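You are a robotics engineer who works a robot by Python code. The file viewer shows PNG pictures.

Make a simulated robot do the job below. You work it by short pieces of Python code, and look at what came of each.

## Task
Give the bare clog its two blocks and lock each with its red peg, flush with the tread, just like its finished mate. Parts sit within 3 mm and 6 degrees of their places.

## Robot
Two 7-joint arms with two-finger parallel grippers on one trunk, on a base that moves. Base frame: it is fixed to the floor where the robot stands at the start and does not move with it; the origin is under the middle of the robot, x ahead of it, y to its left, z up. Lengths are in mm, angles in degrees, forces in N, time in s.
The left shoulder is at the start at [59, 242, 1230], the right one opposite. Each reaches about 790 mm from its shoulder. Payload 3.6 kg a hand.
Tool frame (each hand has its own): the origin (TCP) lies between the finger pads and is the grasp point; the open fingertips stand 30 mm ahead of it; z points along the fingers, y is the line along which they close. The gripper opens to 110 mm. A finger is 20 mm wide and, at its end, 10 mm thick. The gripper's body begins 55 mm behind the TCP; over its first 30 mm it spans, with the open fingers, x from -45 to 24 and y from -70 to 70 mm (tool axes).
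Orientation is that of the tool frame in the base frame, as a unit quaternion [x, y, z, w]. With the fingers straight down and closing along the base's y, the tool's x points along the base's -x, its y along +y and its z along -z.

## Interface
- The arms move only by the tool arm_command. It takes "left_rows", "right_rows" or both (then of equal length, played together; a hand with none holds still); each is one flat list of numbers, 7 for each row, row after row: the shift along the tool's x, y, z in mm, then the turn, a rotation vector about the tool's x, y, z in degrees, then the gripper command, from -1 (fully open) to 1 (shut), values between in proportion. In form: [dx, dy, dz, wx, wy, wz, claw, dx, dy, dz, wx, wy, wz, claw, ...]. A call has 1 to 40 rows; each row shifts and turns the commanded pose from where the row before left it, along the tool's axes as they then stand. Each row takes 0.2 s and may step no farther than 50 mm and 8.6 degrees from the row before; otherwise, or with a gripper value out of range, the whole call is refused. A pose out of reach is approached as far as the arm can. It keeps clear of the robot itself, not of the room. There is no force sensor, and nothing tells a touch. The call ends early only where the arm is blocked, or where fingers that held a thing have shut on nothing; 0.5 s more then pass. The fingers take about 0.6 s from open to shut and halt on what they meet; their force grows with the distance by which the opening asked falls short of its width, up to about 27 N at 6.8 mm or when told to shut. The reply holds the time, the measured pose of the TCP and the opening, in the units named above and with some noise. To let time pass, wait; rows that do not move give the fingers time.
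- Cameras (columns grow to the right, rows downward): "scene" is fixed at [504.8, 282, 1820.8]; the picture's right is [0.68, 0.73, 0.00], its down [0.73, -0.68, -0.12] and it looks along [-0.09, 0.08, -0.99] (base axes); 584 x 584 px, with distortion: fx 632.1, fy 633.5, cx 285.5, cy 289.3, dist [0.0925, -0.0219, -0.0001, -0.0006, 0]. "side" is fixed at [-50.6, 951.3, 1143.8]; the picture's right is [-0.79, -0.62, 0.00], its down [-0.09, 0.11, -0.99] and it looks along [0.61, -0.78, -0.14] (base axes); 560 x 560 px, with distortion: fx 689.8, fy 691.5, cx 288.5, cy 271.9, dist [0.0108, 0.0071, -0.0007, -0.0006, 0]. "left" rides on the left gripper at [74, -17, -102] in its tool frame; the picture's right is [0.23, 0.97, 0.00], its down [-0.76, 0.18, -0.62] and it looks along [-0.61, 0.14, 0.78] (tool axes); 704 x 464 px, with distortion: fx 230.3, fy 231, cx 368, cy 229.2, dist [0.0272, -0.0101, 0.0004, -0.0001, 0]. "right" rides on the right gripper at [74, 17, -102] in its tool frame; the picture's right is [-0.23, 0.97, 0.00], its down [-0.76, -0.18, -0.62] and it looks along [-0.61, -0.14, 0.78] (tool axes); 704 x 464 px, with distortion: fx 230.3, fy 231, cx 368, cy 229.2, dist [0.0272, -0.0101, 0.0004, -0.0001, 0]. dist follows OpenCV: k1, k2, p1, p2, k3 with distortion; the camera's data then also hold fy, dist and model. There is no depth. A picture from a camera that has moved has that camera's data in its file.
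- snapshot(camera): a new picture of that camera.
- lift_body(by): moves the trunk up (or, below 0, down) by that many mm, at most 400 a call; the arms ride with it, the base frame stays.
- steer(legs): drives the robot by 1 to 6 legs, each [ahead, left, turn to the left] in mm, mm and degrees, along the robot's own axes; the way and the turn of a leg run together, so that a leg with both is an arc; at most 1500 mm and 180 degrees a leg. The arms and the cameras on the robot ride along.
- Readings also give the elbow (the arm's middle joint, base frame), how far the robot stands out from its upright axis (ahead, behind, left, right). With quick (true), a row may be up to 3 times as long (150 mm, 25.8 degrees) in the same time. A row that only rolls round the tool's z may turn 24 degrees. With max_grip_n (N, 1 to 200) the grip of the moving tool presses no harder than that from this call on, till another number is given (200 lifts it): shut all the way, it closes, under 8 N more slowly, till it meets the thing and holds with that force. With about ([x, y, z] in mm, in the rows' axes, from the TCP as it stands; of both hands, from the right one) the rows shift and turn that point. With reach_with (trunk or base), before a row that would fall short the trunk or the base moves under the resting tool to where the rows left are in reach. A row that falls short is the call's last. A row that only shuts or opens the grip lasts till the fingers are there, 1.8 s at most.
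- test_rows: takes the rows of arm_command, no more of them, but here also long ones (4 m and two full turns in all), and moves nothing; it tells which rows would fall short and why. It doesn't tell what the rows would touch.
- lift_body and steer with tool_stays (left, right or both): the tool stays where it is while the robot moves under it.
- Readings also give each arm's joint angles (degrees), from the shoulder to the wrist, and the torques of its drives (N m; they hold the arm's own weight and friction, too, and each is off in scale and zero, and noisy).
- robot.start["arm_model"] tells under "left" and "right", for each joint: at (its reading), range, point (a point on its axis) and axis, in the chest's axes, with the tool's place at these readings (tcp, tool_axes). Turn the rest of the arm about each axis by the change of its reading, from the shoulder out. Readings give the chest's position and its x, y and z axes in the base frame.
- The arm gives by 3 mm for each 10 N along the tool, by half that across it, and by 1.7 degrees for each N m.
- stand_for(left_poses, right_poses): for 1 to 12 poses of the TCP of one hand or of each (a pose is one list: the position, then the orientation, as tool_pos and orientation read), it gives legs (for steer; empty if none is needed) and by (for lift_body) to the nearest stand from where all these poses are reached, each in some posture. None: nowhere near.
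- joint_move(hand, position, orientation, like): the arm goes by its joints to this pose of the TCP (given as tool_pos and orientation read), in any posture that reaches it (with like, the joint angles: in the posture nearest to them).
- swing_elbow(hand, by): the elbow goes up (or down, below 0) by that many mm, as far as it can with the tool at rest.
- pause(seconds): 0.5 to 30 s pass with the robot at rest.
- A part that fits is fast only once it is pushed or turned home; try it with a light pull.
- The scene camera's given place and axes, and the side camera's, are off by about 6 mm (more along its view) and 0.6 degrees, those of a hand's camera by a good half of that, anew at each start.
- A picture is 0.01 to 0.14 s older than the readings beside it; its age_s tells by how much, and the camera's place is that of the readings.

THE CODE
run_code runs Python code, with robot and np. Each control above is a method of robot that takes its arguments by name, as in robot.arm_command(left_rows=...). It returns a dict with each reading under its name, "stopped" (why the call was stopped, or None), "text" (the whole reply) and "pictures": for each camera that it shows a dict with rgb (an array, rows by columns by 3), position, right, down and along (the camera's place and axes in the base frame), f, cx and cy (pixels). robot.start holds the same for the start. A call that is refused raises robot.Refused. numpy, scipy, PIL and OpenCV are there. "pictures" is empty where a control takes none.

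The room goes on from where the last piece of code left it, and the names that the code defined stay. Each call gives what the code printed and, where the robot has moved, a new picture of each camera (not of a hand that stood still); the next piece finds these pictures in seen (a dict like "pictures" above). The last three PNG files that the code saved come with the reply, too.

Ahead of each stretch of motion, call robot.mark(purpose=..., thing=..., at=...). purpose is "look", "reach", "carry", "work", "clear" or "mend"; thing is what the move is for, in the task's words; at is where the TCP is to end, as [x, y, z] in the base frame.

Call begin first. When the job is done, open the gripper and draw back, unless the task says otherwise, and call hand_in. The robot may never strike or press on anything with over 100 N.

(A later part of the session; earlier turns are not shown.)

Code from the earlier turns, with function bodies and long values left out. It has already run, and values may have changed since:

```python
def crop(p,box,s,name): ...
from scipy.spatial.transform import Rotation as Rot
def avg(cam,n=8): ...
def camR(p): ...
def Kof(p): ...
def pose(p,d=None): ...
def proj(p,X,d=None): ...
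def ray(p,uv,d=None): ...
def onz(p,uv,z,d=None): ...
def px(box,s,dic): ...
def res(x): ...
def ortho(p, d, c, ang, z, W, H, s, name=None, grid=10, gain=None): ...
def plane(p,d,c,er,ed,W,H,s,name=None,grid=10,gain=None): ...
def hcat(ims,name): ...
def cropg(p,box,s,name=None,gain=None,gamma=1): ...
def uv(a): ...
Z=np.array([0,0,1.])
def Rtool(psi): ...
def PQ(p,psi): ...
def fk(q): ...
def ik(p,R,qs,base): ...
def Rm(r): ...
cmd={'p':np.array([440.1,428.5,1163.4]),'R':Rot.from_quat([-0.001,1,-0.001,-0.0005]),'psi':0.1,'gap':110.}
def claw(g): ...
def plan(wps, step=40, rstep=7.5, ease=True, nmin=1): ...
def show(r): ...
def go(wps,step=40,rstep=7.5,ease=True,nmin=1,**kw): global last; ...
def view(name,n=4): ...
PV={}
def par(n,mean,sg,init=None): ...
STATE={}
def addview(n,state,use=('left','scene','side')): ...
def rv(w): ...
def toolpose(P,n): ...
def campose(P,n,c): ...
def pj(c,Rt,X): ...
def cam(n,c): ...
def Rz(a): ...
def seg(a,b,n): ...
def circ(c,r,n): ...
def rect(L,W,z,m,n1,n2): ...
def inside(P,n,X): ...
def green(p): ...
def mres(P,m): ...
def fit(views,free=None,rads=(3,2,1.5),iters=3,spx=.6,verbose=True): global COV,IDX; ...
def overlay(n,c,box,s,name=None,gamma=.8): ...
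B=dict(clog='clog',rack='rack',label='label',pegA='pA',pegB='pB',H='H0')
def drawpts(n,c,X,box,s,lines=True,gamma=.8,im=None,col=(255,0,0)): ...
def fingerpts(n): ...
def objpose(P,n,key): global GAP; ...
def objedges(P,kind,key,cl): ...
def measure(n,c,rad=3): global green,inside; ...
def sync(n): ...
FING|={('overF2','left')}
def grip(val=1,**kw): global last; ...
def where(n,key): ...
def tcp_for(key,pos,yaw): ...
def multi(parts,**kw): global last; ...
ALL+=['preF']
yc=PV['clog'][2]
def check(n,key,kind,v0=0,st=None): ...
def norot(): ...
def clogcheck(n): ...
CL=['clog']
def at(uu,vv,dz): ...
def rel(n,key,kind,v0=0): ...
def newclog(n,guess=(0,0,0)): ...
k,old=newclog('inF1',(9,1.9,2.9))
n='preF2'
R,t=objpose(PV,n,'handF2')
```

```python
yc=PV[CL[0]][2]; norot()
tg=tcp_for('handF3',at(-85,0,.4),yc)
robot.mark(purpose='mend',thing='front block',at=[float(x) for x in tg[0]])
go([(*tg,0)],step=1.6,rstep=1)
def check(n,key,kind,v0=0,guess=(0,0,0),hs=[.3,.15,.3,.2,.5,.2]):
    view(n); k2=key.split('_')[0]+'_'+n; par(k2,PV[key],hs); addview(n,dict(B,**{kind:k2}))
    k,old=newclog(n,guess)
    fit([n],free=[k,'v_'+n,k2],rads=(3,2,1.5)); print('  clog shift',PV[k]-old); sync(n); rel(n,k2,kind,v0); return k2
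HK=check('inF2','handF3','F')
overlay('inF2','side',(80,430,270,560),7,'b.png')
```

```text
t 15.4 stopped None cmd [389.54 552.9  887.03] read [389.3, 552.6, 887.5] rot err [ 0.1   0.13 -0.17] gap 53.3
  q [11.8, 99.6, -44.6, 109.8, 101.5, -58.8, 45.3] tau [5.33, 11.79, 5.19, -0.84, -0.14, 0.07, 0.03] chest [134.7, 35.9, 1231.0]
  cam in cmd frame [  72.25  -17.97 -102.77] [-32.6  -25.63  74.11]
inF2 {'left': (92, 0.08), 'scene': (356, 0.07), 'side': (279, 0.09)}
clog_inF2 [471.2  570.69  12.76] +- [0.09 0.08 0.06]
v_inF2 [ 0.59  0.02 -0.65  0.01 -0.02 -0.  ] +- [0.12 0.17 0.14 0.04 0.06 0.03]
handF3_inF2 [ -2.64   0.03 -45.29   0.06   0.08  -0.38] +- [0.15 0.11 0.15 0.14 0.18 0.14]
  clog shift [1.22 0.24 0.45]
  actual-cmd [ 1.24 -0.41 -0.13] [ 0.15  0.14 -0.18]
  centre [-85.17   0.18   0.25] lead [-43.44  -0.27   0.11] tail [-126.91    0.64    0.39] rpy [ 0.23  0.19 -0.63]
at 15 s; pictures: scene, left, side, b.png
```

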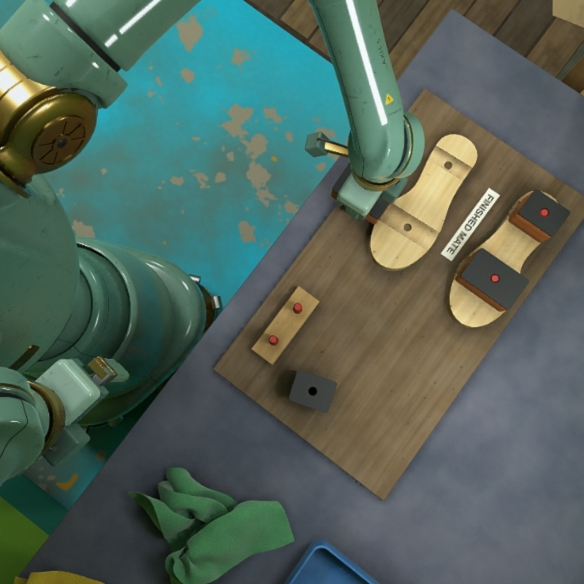

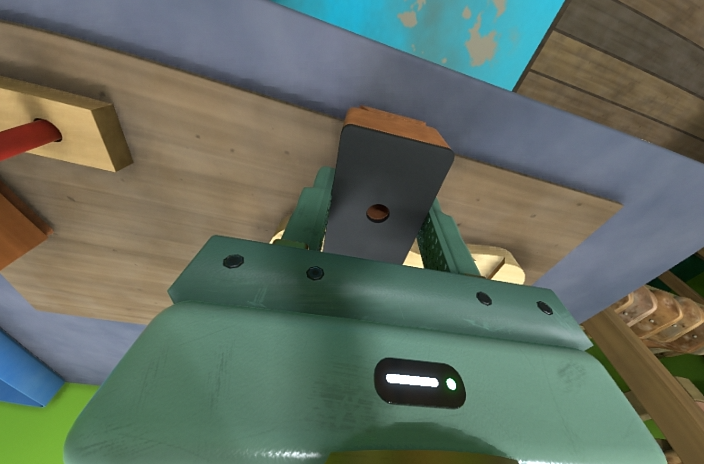

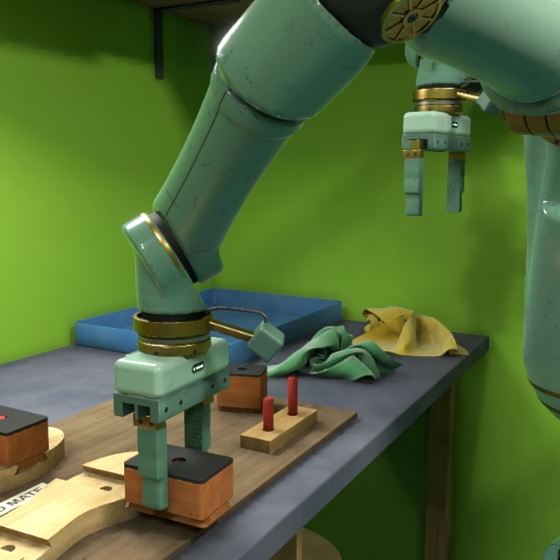

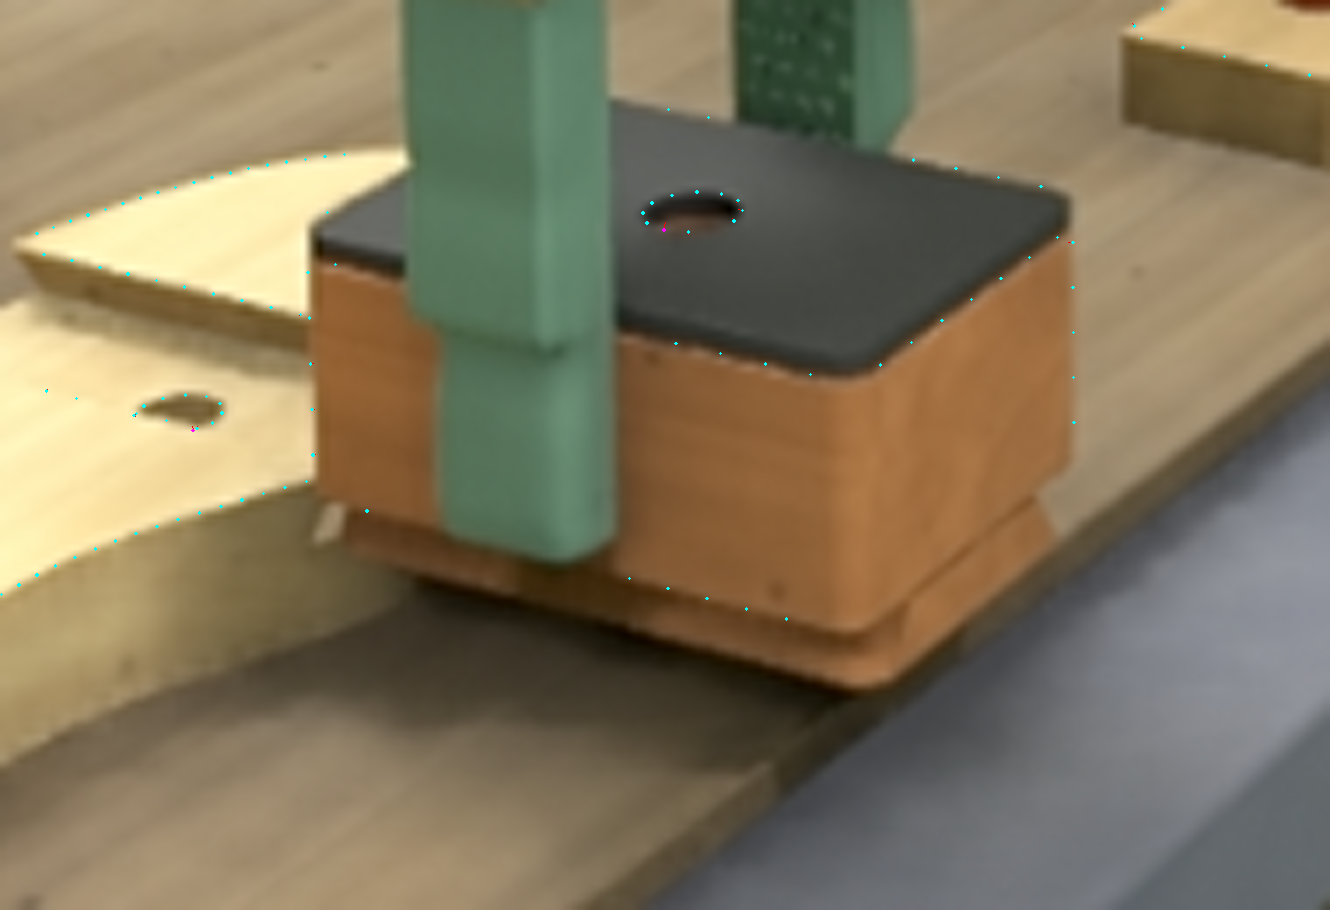

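```python
yc=PV[CL[0]][2]; norot()
robot.mark(purpose='work',thing='front block',at=[float(x) for x in tcp_for(HK,at(0,0,0),yc)[0]])
go([(*tcp_for(HK,at(-80,0,.3),yc),0),(*tcp_for(HK,at(-70,0,.1),yc),0)],step=4,ease=False)
HK=check('inF3',HK,'F')
overlay('inF3','side',(60,430,250,560),7,'b.png')
```

```text
t 16.5 stopped None cmd [405.51 555.8  886.75] read [404.5, 554.9, 887.0] rot err [ 0.11  0.01 -0.28] gap 53.3
  q [12.3, 96.7, -41.8, 107.1, 102.7, -63.2, 45.7] tau [5.62, 12.22, 4.91, -0.39, -0.19, 0.27, 0.08] chest [134.8, 35.9, 1231.0]
  cam in cmd frame [  74.89  -16.82 -103.55] [-32.58 -25.76  74.07]
inF3 {'left': (90, 0.1), 'scene': (319, 0.06), 'side': (283, 0.09)}
clog_inF3 [471.25 570.7   12.75] +- [0.09 0.08 0.07]
v_inF3 [ 0.68  0.02 -0.7   0.01 -0.    0.05] +- [0.11 0.17 0.11 0.05 0.06 0.03]
handF3_inF3 [ -2.67   0.04 -45.28   0.08   0.11  -0.37] +- [0.15 0.1  0.14 0.14 0.18 0.14]
  clog shift [ 0.05  0.02 -0.  ]
  actual-cmd [-0.35 -0.51  0.15] [ 0.12  0.05 -0.18]
  centre [-70.54  -0.32   0.27] lead [-28.81  -0.44   0.18] tail [-112.28   -0.2     0.36] rpy [ 0.21  0.13 -0.17]
at 17 s; pictures: scene, left, side, b.png
```

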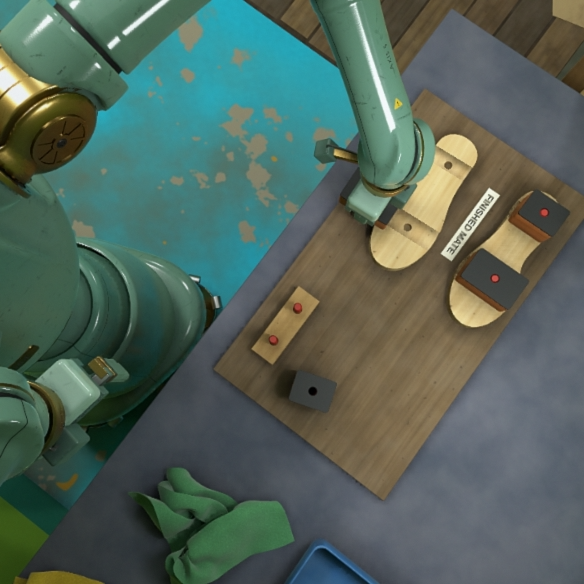

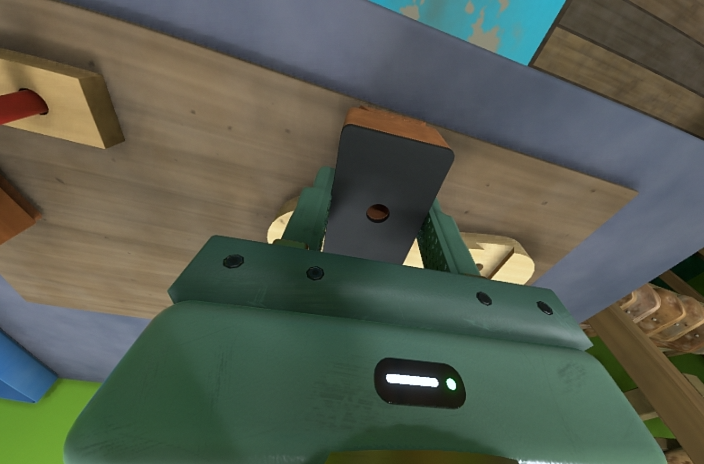

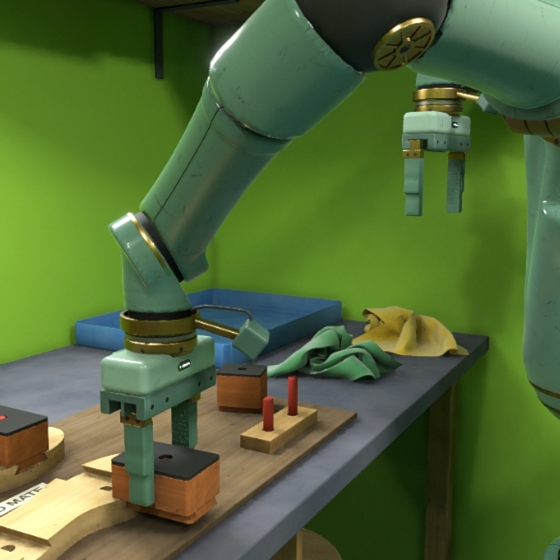

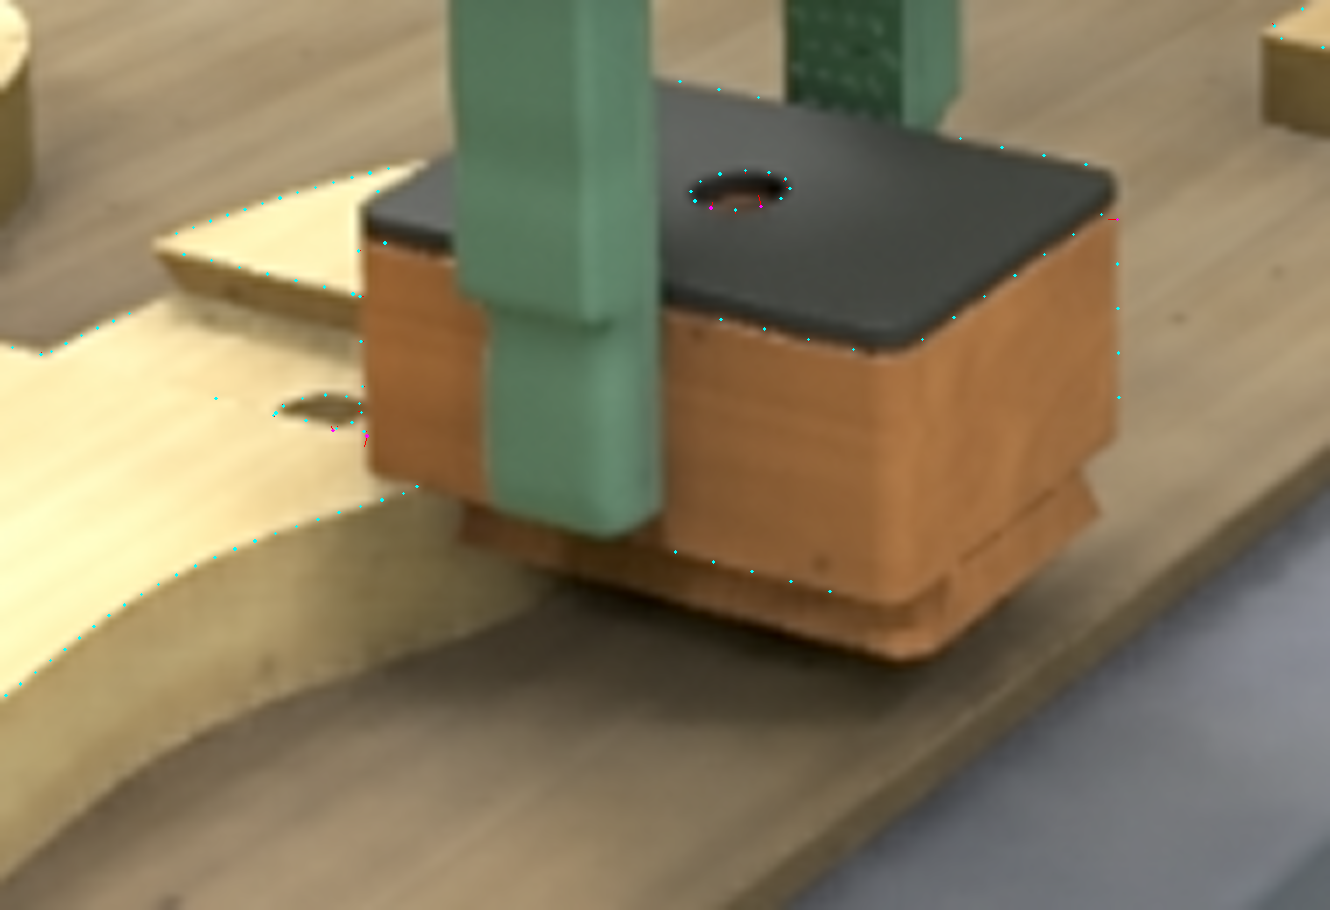

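```python
yc=PV[CL[0]][2]; norot()
go([(*tcp_for(HK,at(-38,0,0),yc),0)],step=6,ease=False)
HK=check('inF4',HK,'F')
overlay('inF4','side',(40,420,230,550),7,'b.png')
```

```text
t 18.2 stopped None cmd [436.79 562.88 886.64] read [437.0, 562.7, 886.6] rot err [ 0.1   0.13 -0.26] gap 53.3
  q [15.2, 89.2, -36.5, 100.5, 104.3, -74.3, 46.1] tau [6.83, 12.35, 6.35, -0.64, -0.15, -0.13, 0.05] chest [135.1, 36.1, 1231.0]
  cam in cmd frame [  74.02  -16.3  -103.96] [-32.53 -25.69  74.01]
inF4 {'left': (138, 0.11), 'scene': (254, 0.07), 'side': (259, 0.1)}
clog_inF4 [471.53 571.02  12.65] +- [0.09 0.09 0.06]
v_inF4 [ 0.17 -0.07 -0.22  0.03 -0.02  0.04] +- [0.12 0.14 0.09 0.04 0.07 0.04]
handF3_inF4 [ -2.61   0.09 -45.37   0.06   0.1   -0.38] +- [0.15 0.1  0.12 0.14 0.18 0.15]
  clog shift [ 0.29  0.32 -0.1 ]
  actual-cmd [0.02 0.12 0.63] [ 0.12  0.12 -0.15]
  centre [-38.32  -0.04   0.54] lead [ 3.41 -0.08  0.4 ] tail [-80.06   0.     0.69] rpy [ 0.2   0.2  -0.06]
at 18 s; pictures: scene, left, side, b.png
```

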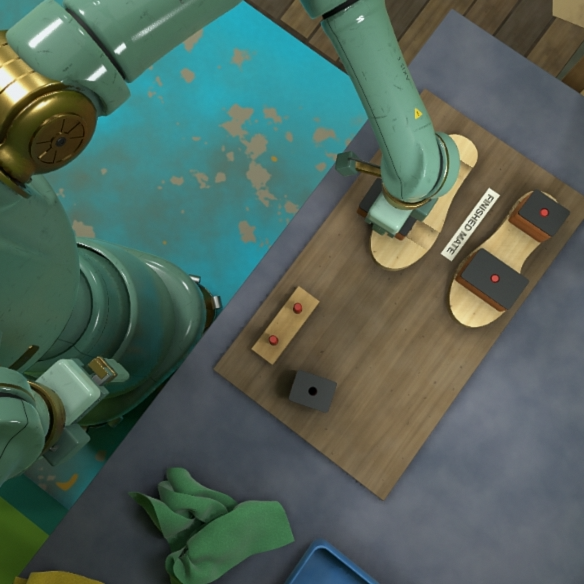

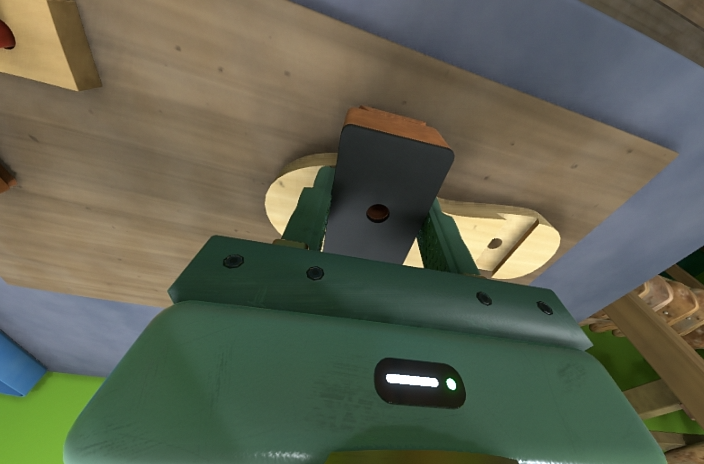

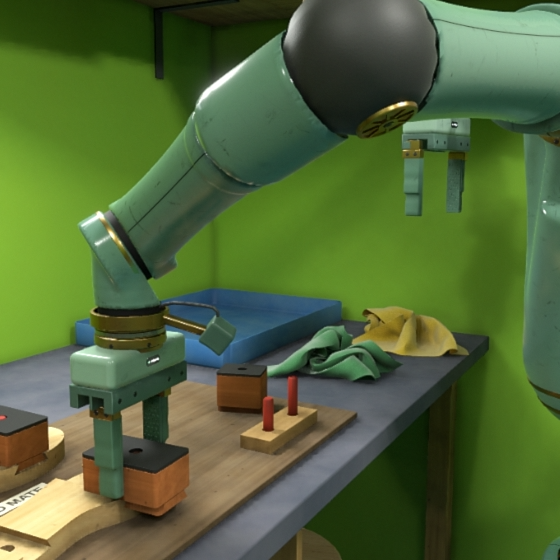

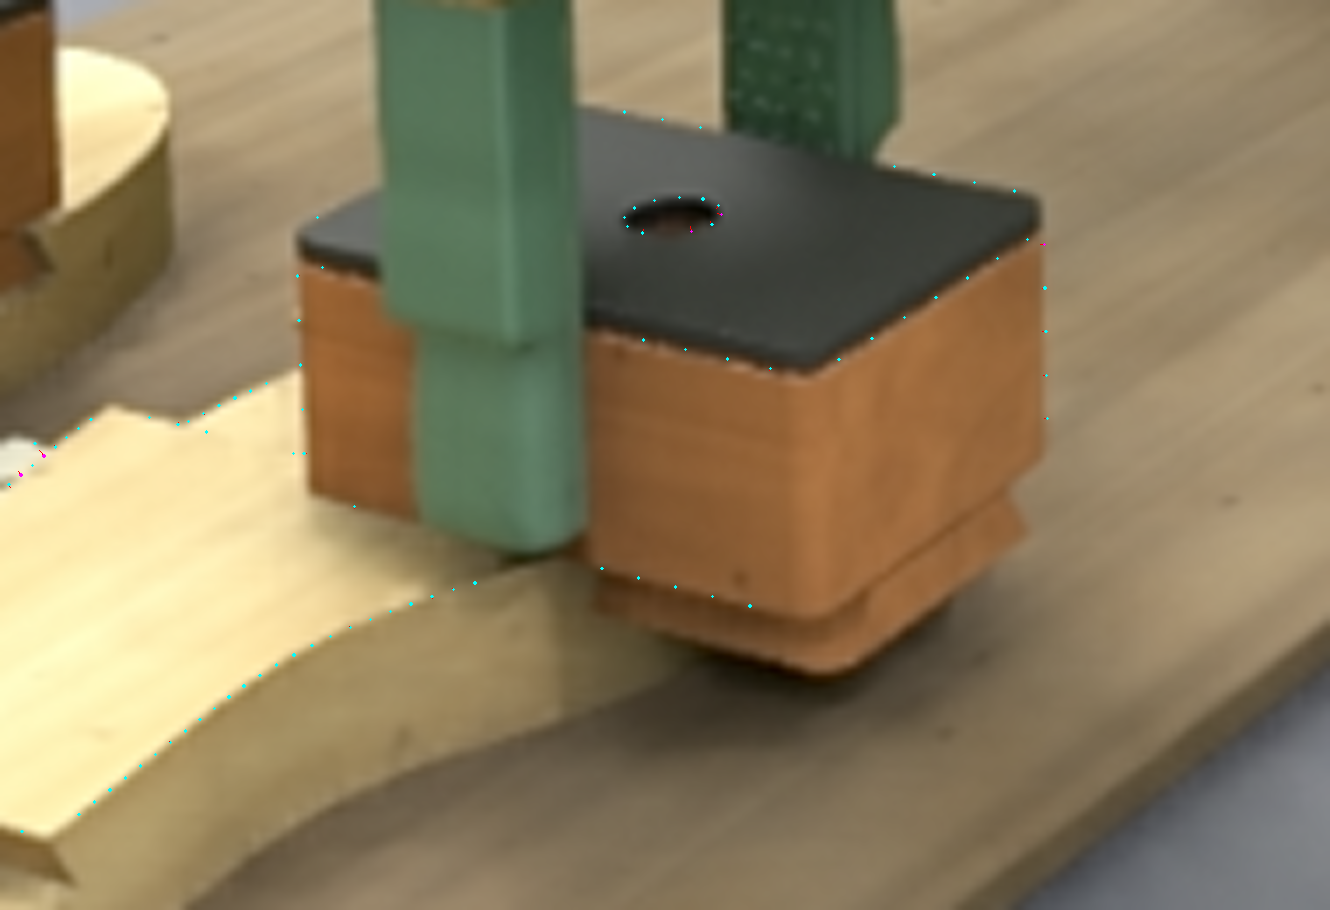

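```python
yc=PV[CL[0]][2]; norot()
go([(*tcp_for(HK,at(0,0,0.3),yc),0)],step=6)
HK=check('inF5',HK,'F')
overlay('inF5','side',(20,410,210,540),7,'b.png'); overlay('inF5','left',(220,70,620,290),4,'a.png')
```

```text
t 20.1 stopped None cmd [474.1  571.52 887.03] read [472.7, 573.2, 887.1] rot err [ 0.11  0.01 -0.17] gap 53.3
  q [22.5, 79.3, -33.7, 91.5, 104.2, -87.2, 46.1] tau [7.39, 11.5, 6.06, 0.28, -0.33, 0.01, 0.08] chest [135.0, 36.0, 1231.0]
  cam in cmd frame [  73.34  -16.21 -101.87] [-32.47 -25.66  73.9 ]
inF5 {'left': (184, 0.14), 'scene': (198, 0.08), 'side': (279, 0.11)}
clog_inF5 [472.03 571.67  12.5 ] +- [0.09 0.1  0.07]
v_inF5 [ 0.81 -0.58  0.15 -0.01 -0.06 -0.02] +- [0.12 0.13 0.12 0.06 0.07 0.06]
handF3_inF5 [ -2.58   0.11 -45.44   0.04   0.05  -0.37] +- [0.16 0.11 0.14 0.14 0.19 0.15]
  clog shift [ 0.5   0.65 -0.15]
  actual-cmd [0.19 0.69 0.03] [ 0.05  0.03 -0.11]
  centre [-0.27  0.17  0.27] lead [41.46  0.21  0.21] tail [-42.01   0.13   0.32] rpy [0.09 0.07 0.05]
at 20 s; pictures: scene, left, side, b.png, a.png
```

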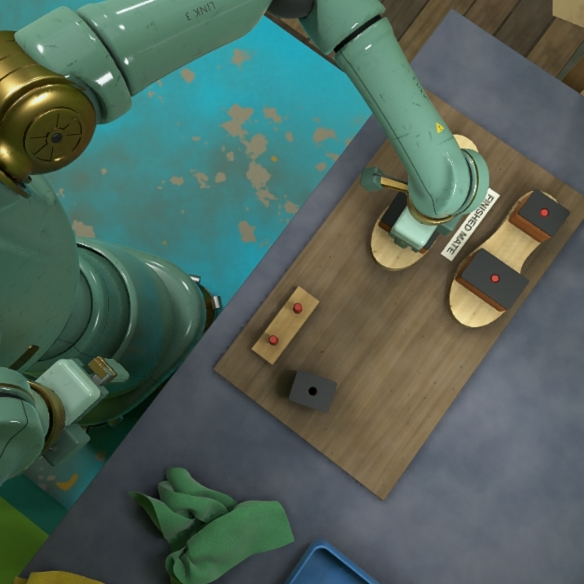

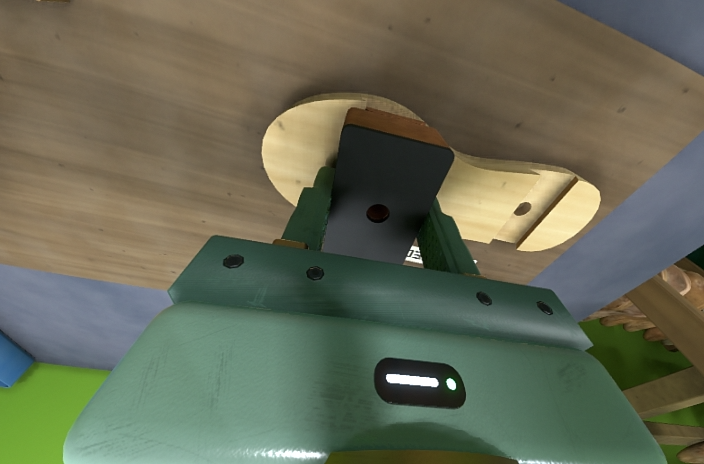

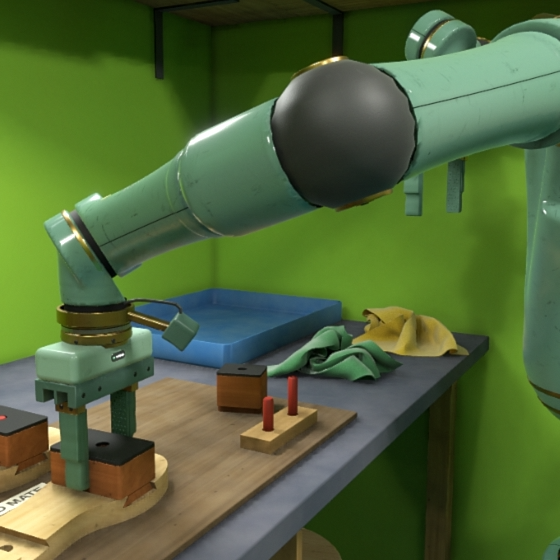

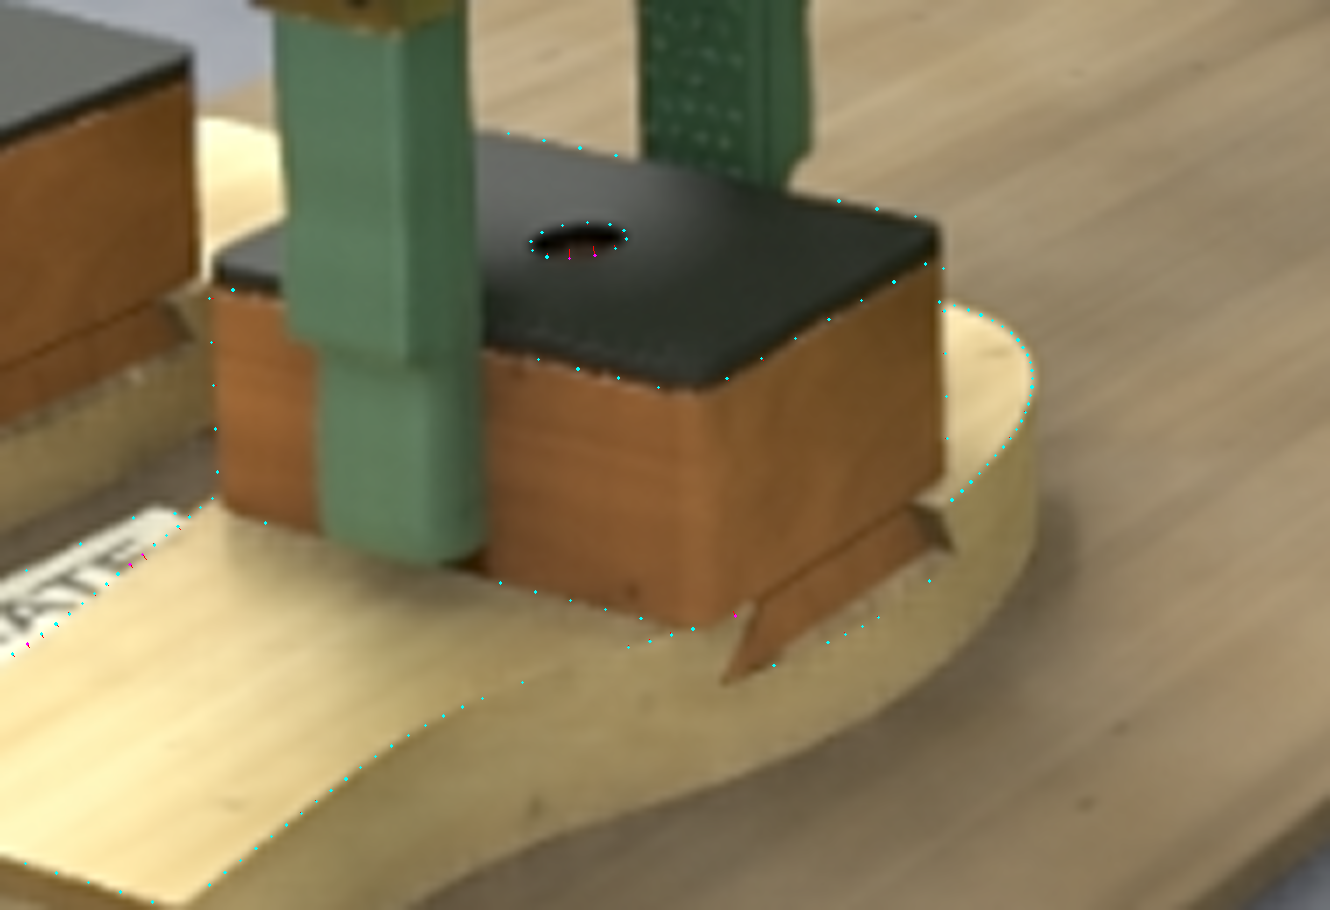

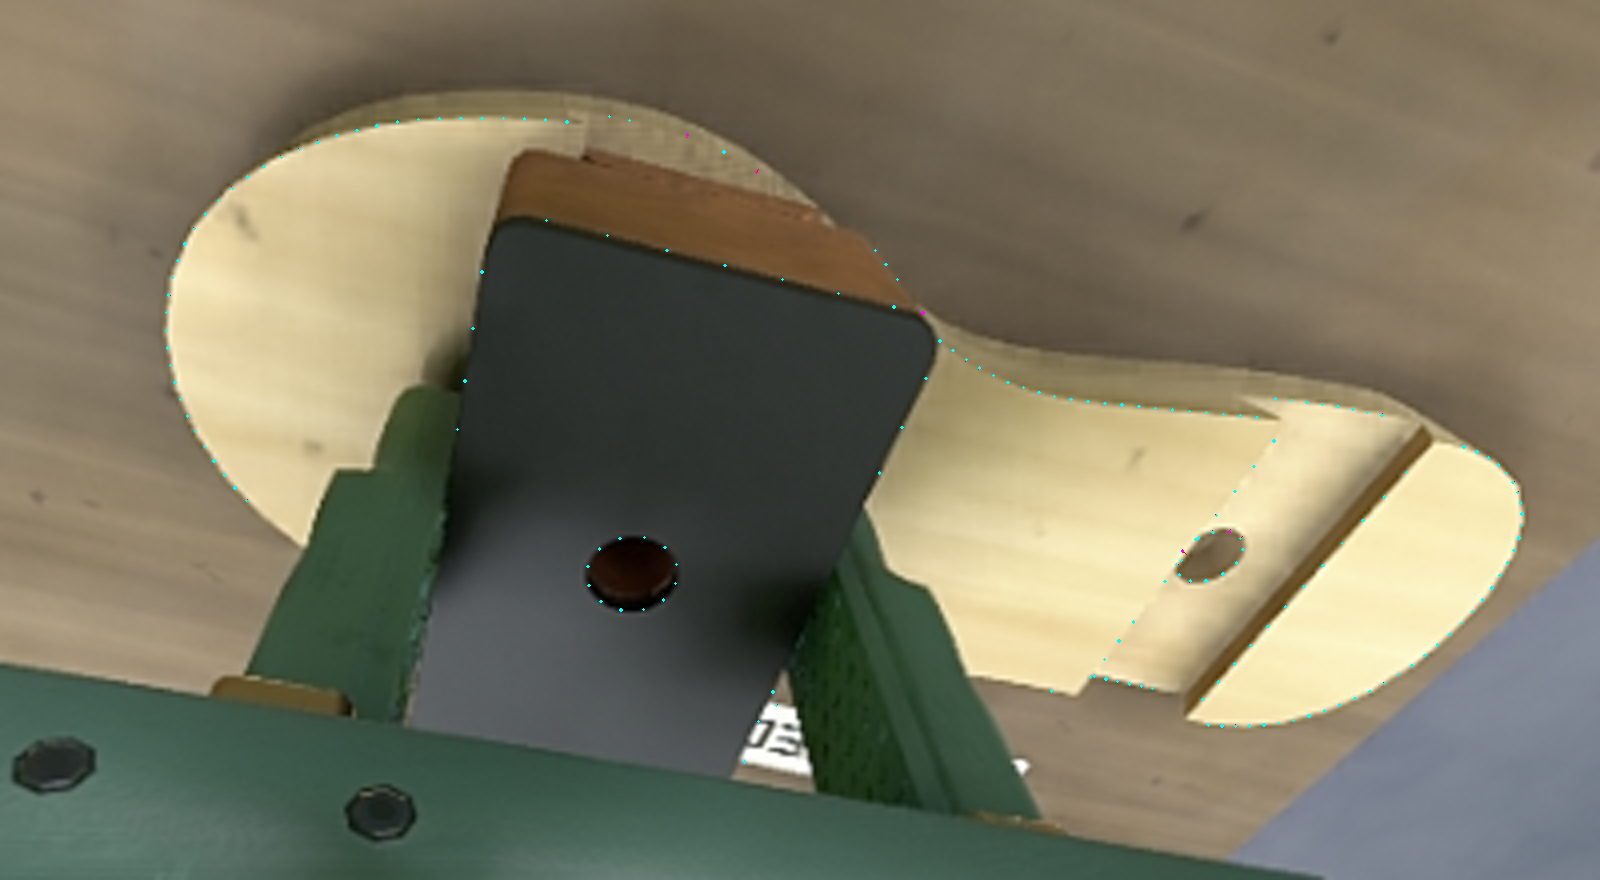

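```python
robot.mark(purpose='clear',thing='front block',at=[float(x) for x in cmd['p']+[0,0,50]])
grip(claw(74))
H0=PV['H0']; p0=cmd['p'].copy()
robot.mark(purpose='reach',thing='heel block',at=[float(H0[0]),float(H0[1]),876])
go([(p0+[0,0,42],cmd['psi'],74),([500,470,975],18,74),([H0[0],H0[1],928],H0[2],74)],step=38)
view('overH'); par('mF1',PV[CL[0]],3); B['F']='mF1'; addview('overH',dict(B)); FING|={('overH','left')}
k,old=newclog('overH'); par('H1',PV['H0'],5); STATE['overH']['H']='H1'
fit(['overH'],free=['v_overH','mF1',k,'H1'],rads=(4,2,1.5)); sync('overH'); rel('overH','mF1','F'); print(PV[k]-old)
overlay('overH','left',(0,0,704,300),2,'a.png')
```

```text
t 20.6 stopped None cmd [474.29 572.21 887.06] read [474.1, 574.5, 887.1] rot err [-0.06  0.08 -0.06] gap 74.3
  q [22.6, 79.2, -33.7, 91.3, 104.2, -87.3, 46.0] tau [7.76, 11.22, 5.89, 0.5, -0.04, -0.04, 0.07] chest [135.1, 36.0, 1231.0]
t 23.3 stopped None cmd [547.6  289.99 928.  ] read [547.3, 287.6, 928.2] rot err [0.06 0.25 0.21] gap 74.3
  q [53.2, 45.6, -53.0, 105.7, 106.9, -125.0, 119.9] tau [11.34, 3.65, 5.92, 2.72, -0.09, 0.12, 0.0] chest [135.1, 36.0, 1231.0]
  cam in cmd frame [  73.28  -19.56 -104.4 ] [-32.51 -25.57  73.77]
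overH {'left': (305, 0.12), 'scene': (323, 0.08), 'side': (292, 0.1)}
v_overH [0.45 0.17 0.06 0.01 0.02 0.03] +- [0.12 0.13 0.22 0.03 0.06 0.03]
mF1 [472.18 571.81  12.37] +- [0.14 0.1  0.29]
clog_overH [472.07 571.55  12.46] +- [0.08 0.08 0.05]
H1 [547.85 289.99  27.65] +- [0.16 0.17 0.45]
  actual-cmd [ 0.85 -1.94  1.21] [0.03 0.25 0.2 ]
  centre [0.17 0.23 0.  ] lead [41.9   0.17  0.  ] tail [-41.57   0.3    0.  ] rpy [ 0.    0.   -0.09]
[ 0.04 -0.12 -0.04]
at 23 s; pictures: scene, left, side, a.png
```

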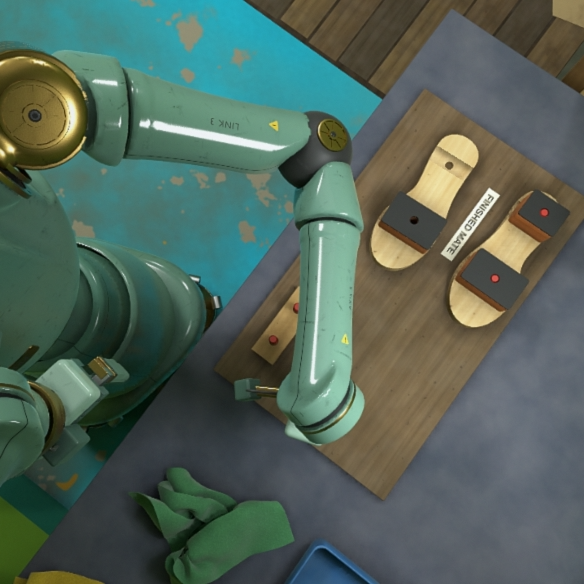

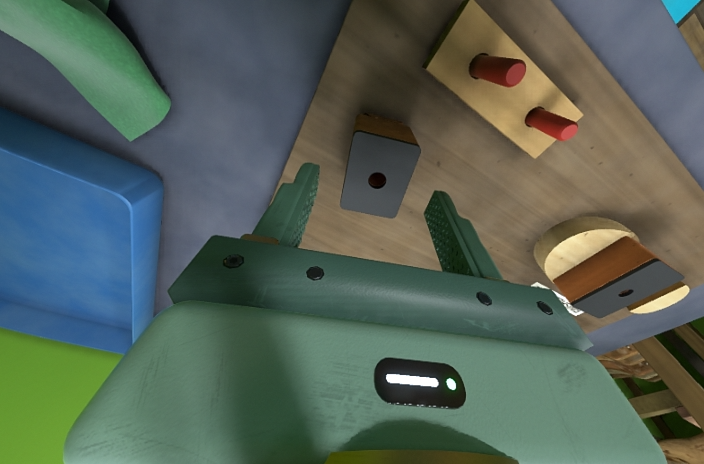

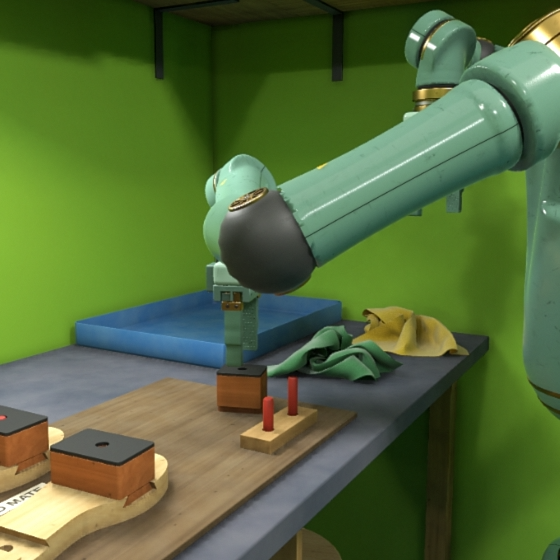

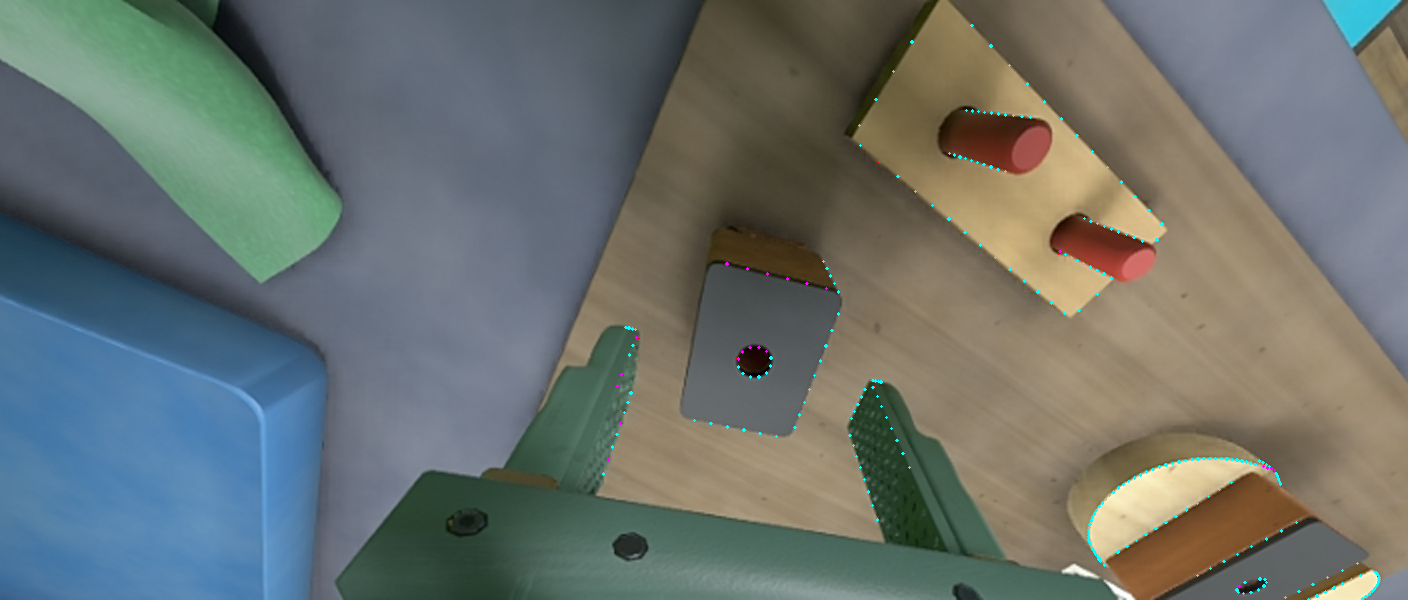

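```python
go([([547.8,289.6,877],27.75,62)],step=22)
grip()
view('gripH'); par('handH',[0,0,-48.5,0,0,0],[3,3,3,.5,.5,.5]); addview('gripH',dict(B,H='handH'))
fit(['gripH'],free=['v_gripH','handH'],rads=(6,4,3,2,1.5)); where('gripH','handH')
ALL+=['preF2','inF2','inF4','inF5','overH','gripH']
def freeall(views):
    ks={'scene','side','left','z0','out','cd','Fd','Hd','bd','pd','handfing'}
    for n in views: ks|={'v_'+n}|{k for a,k in STATE[n].items() if a!='use'}
    return [k for k in PV if k in ks]
fit(ALL,free=freeall(ALL),rads=(1.5,),iters=2); sync('gripH'); where('gripH','handH')
overlay('gripH','left',(0,0,704,300),2,'a.png')
```

```text
t 24.7 stopped None cmd [547.8 289.6 877. ] read [546.6, 291.4, 873.8] rot err [-0.25  0.06 -0.09] gap 61.1
  q [45.2, 42.9, -50.3, 101.0, 95.4, -117.9, 110.8] tau [11.72, 3.38, 5.25, 3.0, 0.02, -0.03, 0.02] chest [134.7, 35.8, 1231.7]
t 25.7 stopped None cmd [547.8 289.6 877. ] read [546.6, 291.3, 874.2] rot err [-0.08 -0.14 -0.09] gap 45.2
  q [45.2, 42.9, -50.4, 101.2, 95.2, -117.9, 111.0] tau [10.95, 3.86, 4.79, 2.48, 0.03, -0.15, 0.05] chest [134.7, 35.6, 1231.7]
  cam in cmd frame [  72.19  -15.01 -100.5 ] [-32.6  -26.04  73.72]
gripH {'left': (172, 0.16), 'scene': (321, 0.08), 'side': (272, 0.11)}
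v_gripH [ 0.9  -0.23  0.23  0.03  0.01 -0.04] +- [0.09 0.13 0.22 0.04 0.06 0.03]
handH [ -0.54   0.08 -46.72   0.02  -0.29   0.17] +- [0.29 0.36 0.33 0.39 0.31 0.35]
   handH at [548.15 291.22 828.38] roll,pitch,yaw [-0.08 -0.43 27.86]
start {'left': (459, 0.12), 'scene': (426, 0.06), 'side': (433, 0.08)}
steer {'left': (461, 0.11), 'side': (427, 0.09)}
overF {'left': (168, 0.13), 'scene': (297, 0.05), 'side': (425, 0.1)}
overF2 {'left': (177, 0.13), 'scene': (268, 0.06), 'side': (395, 0.09)}
gripF {'left': (105, 0.1), 'scene': (298, 0.05), 'side': (366, 0.08)}
preF {'left': (92, 0.13), 'scene': (370, 0.06), 'side': (279, 0.07)}
preF2 {'left': (97, 0.13), 'scene': (370, 0.06), 'side': (279, 0.08)}
inF2 {'left': (92, 0.11), 'scene': (355, 0.06), 'side': (279, 0.09)}
inF4 {'left': (138, 0.1), 'scene': (254, 0.06), 'side': (259, 0.09)}
inF5 {'left': (184, 0.13), 'scene': (198, 0.07), 'side': (279, 0.09)}
overH {'left': (305, 0.11), 'scene': (323, 0.08), 'side': (293, 0.08)}
gripH {'left': (172, 0.11), 'scene': (321, 0.08), 'side': (272, 0.09)}
scene [ 2.2   3.87 15.86  0.57 -0.24  0.88] +- [1.5  1.57 0.93 0.09 0.09 0.05]
side [-0.75  3.33 -3.8  -0.14 -0.04 -0.31] +- [0.63 0.43 0.7  0.02 0.05 0.03]
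left [-4.92  1.02 -2.69 -0.47 -0.02  0.05] +- [0.14 0.16 0.21 0.04 0.04 0.04]
clog [460.76 568.4    9.4 ] +- [0.22 0.21 0.07]
z0 [828.48] +- [0.25]
cd [ 22.03  13.07 117.9   33.76  25.71   5.94] +- [0.12 0.11 0.12 0.11 0.1  0.05]
Fd [83.3  53.63 44.85  6.31] +- [0.12 0.09 0.09 0.04]
Hd [59.15 45.55 54.84  6.04] +- [0.13 0.15 0.12 0.06]
bd [3.59 9.4 ] +- [0.06 0.09]
F0 [658.18 406.57 -58.38] +- [0.29 0.27 0.23]
F1 [574.46 418.52 -57.02] +- [0.22 0.21 0.16]
H0 [547.32 290.03  27.84] +- [0.23 0.23 0.22]
rack [449.56 329.41   9.38  39.9  119.98  15.63] +- [0.2  0.21 0.06 0.06 0.15 0.12]
label [534.94 647.53   9.39  20.52 130.56   0.39] +- [0.26 0.28 0.09 0.1  0.26 0.12]
pA [444.72 358.88] +- [0.2 0.2]
pB [454.5  299.64] +- [0.22 0.22]
pd [ 5.97 53.5  62.8 ] +- [0.02 1.   1.  ]
v_start [-0.21  0.17  0.31  0.06 -0.01 -0.03] +- [0.29 0.32 0.29 0.04 0.05 0.04]
v_steer [-0.11  0.13  0.47  0.07 -0.04 -0.01] +- [0.29 0.28 0.28 0.04 0.05 0.04]
v_overF [-0.09  0.6  -0.37 -0.02  0.04  0.06] +- [0.25 0.26 0.24 0.06 0.06 0.05]
handfing [ 0.63  9.82 29.83 -0.07] +- [0.07 0.06 0.2  0.1 ]
v_overF2 [-0.37 -0.15 -0.12  0.    0.05 -0.03] +- [0.22 0.22 0.24 0.07 0.06 0.05]
handF [ -2.83  -0.25 -45.33  -0.26   0.27  -0.47] +- [0.25 0.33 0.32 0.42 0.25 0.24]
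v_gripF [-0.41  0.31  0.17  0.02  0.05 -0.01] +- [0.22 0.24 0.25 0.07 0.06 0.06]
handF2 [ -2.73  -0.05 -45.14   0.11   0.1   -0.34] +- [0.16 0.17 0.22 0.18 0.15 0.15]
v_preF [-0.11 -0.64 -0.04  0.01  0.02 -0.03] +- [0.28 0.28 0.25 0.06 0.06 0.04]
v_preF2 [-0.45  0.48 -0.39  0.   -0.02  0.02] +- [0.25 0.26 0.24 0.05 0.06 0.04]
handF3_inF2 [ -2.66  -0.   -45.31   0.11   0.08  -0.37] +- [0.16 0.12 0.19 0.15 0.18 0.15]
v_inF2 [ 0.37 -0.02 -0.53  0.02 -0.01 -0.01] +- [0.22 0.24 0.21 0.05 0.06 0.04]
clog_inF2 [471.03 570.62  12.76] +- [0.23 0.23 0.09]
handF3_inF4 [ -2.63   0.04 -45.37   0.12   0.1   -0.36] +- [0.16 0.12 0.19 0.15 0.18 0.15]
v_inF4 [-0.03 -0.06 -0.15  0.03 -0.    0.04] +- [0.21 0.23 0.18 0.05 0.07 0.05]
clog_inF4 [471.4  570.94  12.68] +- [0.24 0.23 0.09]
handF3_inF5 [ -2.62   0.06 -45.42   0.1    0.06  -0.36] +- [0.17 0.12 0.19 0.15 0.19 0.15]
v_inF5 [ 0.6  -0.59  0.18 -0.   -0.05 -0.02] +- [0.21 0.22 0.2  0.06 0.07 0.06]
clog_inF5 [471.89 571.58  12.51] +- [0.24 0.24 0.1 ]
mF1 [471.9  571.72  12.42] +- [0.22 0.22 0.21]
v_overH [ 0.1   0.22  0.23 -0.01  0.02  0.03] +- [0.24 0.25 0.26 0.04 0.06 0.04]
clog_overH [471.9  571.5   12.48] +- [0.23 0.23 0.08]
H1 [547.58 290.05  27.59] +- [0.27 0.28 0.45]
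handH [ -0.5    0.09 -46.82   0.07  -0.3    0.15] +- [0.31 0.38 0.39 0.39 0.32 0.36]
v_gripH [ 0.57 -0.2   0.37  0.03  0.   -0.04] +- [0.23 0.25 0.27 0.05 0.07 0.04]
  actual-cmd [ 0.39  1.85 -1.76] [-0.01 -0.18 -0.07]
   handH at [547.85 291.28 828.42] roll,pitch,yaw [-0.03 -0.45 27.84]
at 26 s; pictures: scene, left, side, a.png
```

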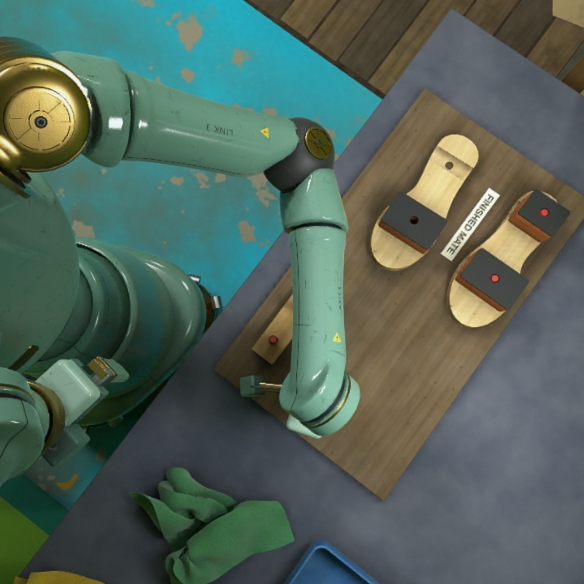

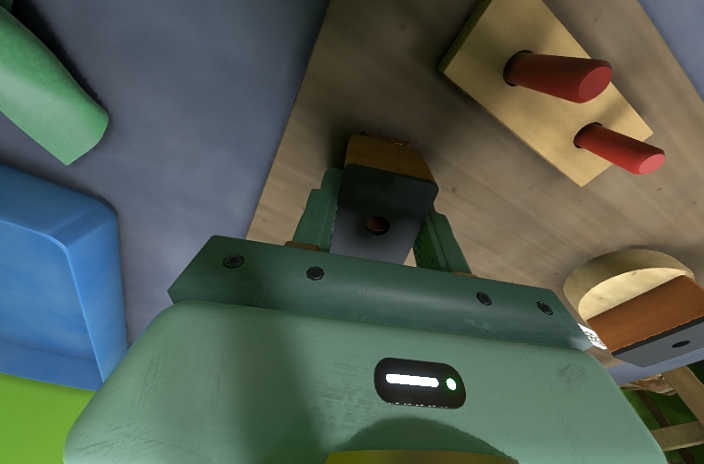

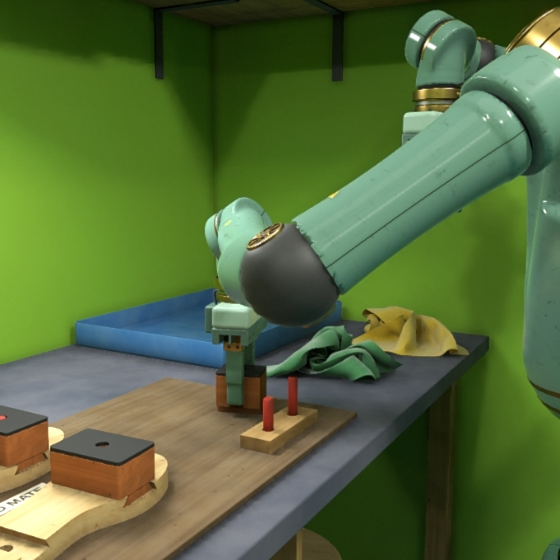

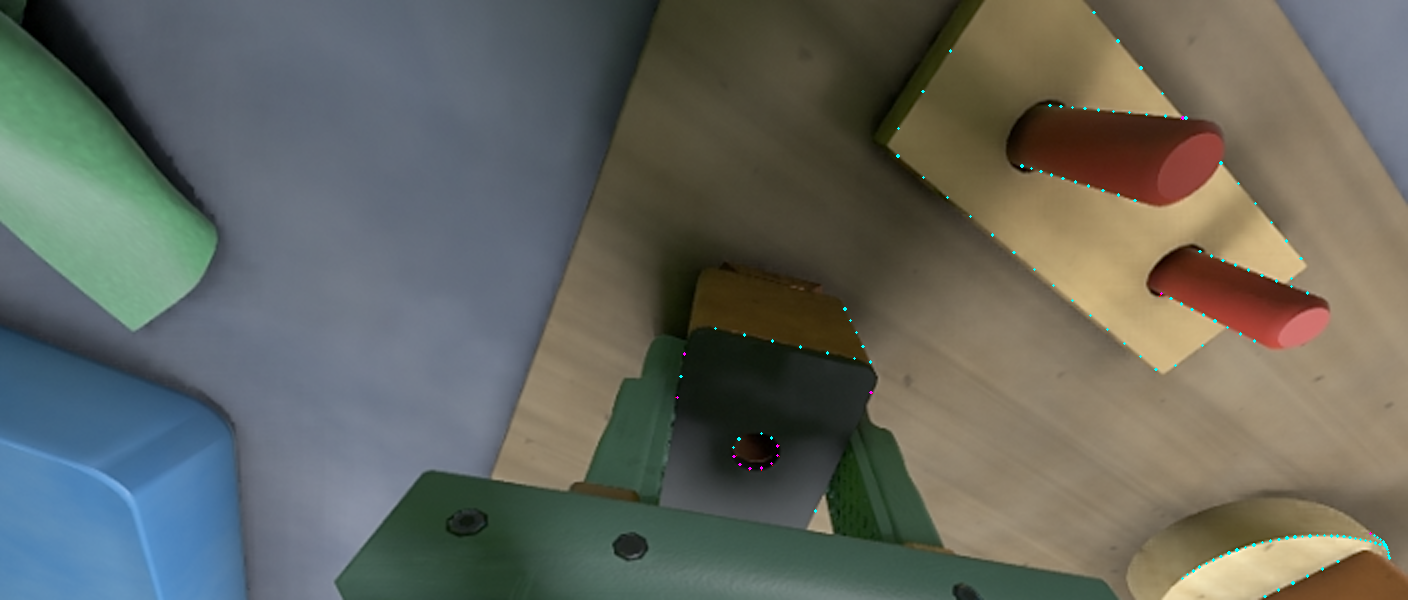

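```python
yc=PV[CL[0]][2]; VP=PV['cd'][2]; HK='handH'; p0=cmd['p'].copy()
W=[(p0+[-2,4,45],27.5,0),([495,420,962],23,0),(np.r_[at(-66,40,0)[:2],960],15,0),(*tcp_for(HK,at(-82,VP-3,25),yc),0),(*tcp_for(HK,at(-82,VP,2),yc),0)]
print(robot.test_rows(left_rows=plan(W)[0])['text'])
robot.mark(purpose='carry',thing='heel block',at=[float(x) for x in tcp_for(HK,at(0,VP,0),yc)[0]])
multi([(W,dict(step=36)),([(*tcp_for(HK,at(-72,VP,.4),yc),0)],dict(step=5.5,ease=False))])
HK=check('preH',HK,'H',VP,hs=[.5,.3,.5,.3,.5,.3])
overlay('preH','side',(0,400,200,560),6,'b.png'); overlay('preH','left',(0,60,600,330),2,'a.png')
```

```text
every row is in reach
t 29.7 stopped None cmd [376.63 671.08 888.77] read [374.1, 672.6, 886.9] rot err [-0.01  0.11  0.3 ] gap 45.2
  q [26.2, 98.6, -60.3, 86.7, 119.3, -59.7, 14.6] tau [4.82, 14.13, 5.02, -1.68, -0.11, 0.1, 0.01] chest [134.8, 36.1, 1231.3]
  cam in cmd frame [  73.56  -16.05 -102.13] [-32.22 -25.68  73.47]
preH {'left': (101, 0.14), 'scene': (334, 0.07), 'side': (171, 0.07)}
clog_preH [471.91 571.5   12.49] +- [0.08 0.09 0.06]
v_preH [ 0.03 -0.51  0.3  -0.01  0.01 -0.02] +- [0.21 0.17 0.21 0.06 0.07 0.06]
handH_preH [ -0.75   0.11 -46.37   0.12  -0.27   0.09] +- [0.25 0.19 0.2  0.2  0.24 0.24]
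  clog shift [ 0.02 -0.    0.01]
  actual-cmd [-1.44  0.78 -0.75] [-0.18  0.16  0.31]
  centre [-73.64   0.99   0.09] lead [-44.06   1.12   0.14] tail [-103.21    0.87    0.05] rpy [-0.02 -0.08  0.24]
at 30 s; pictures: scene, left, side, b.png, a.png
```

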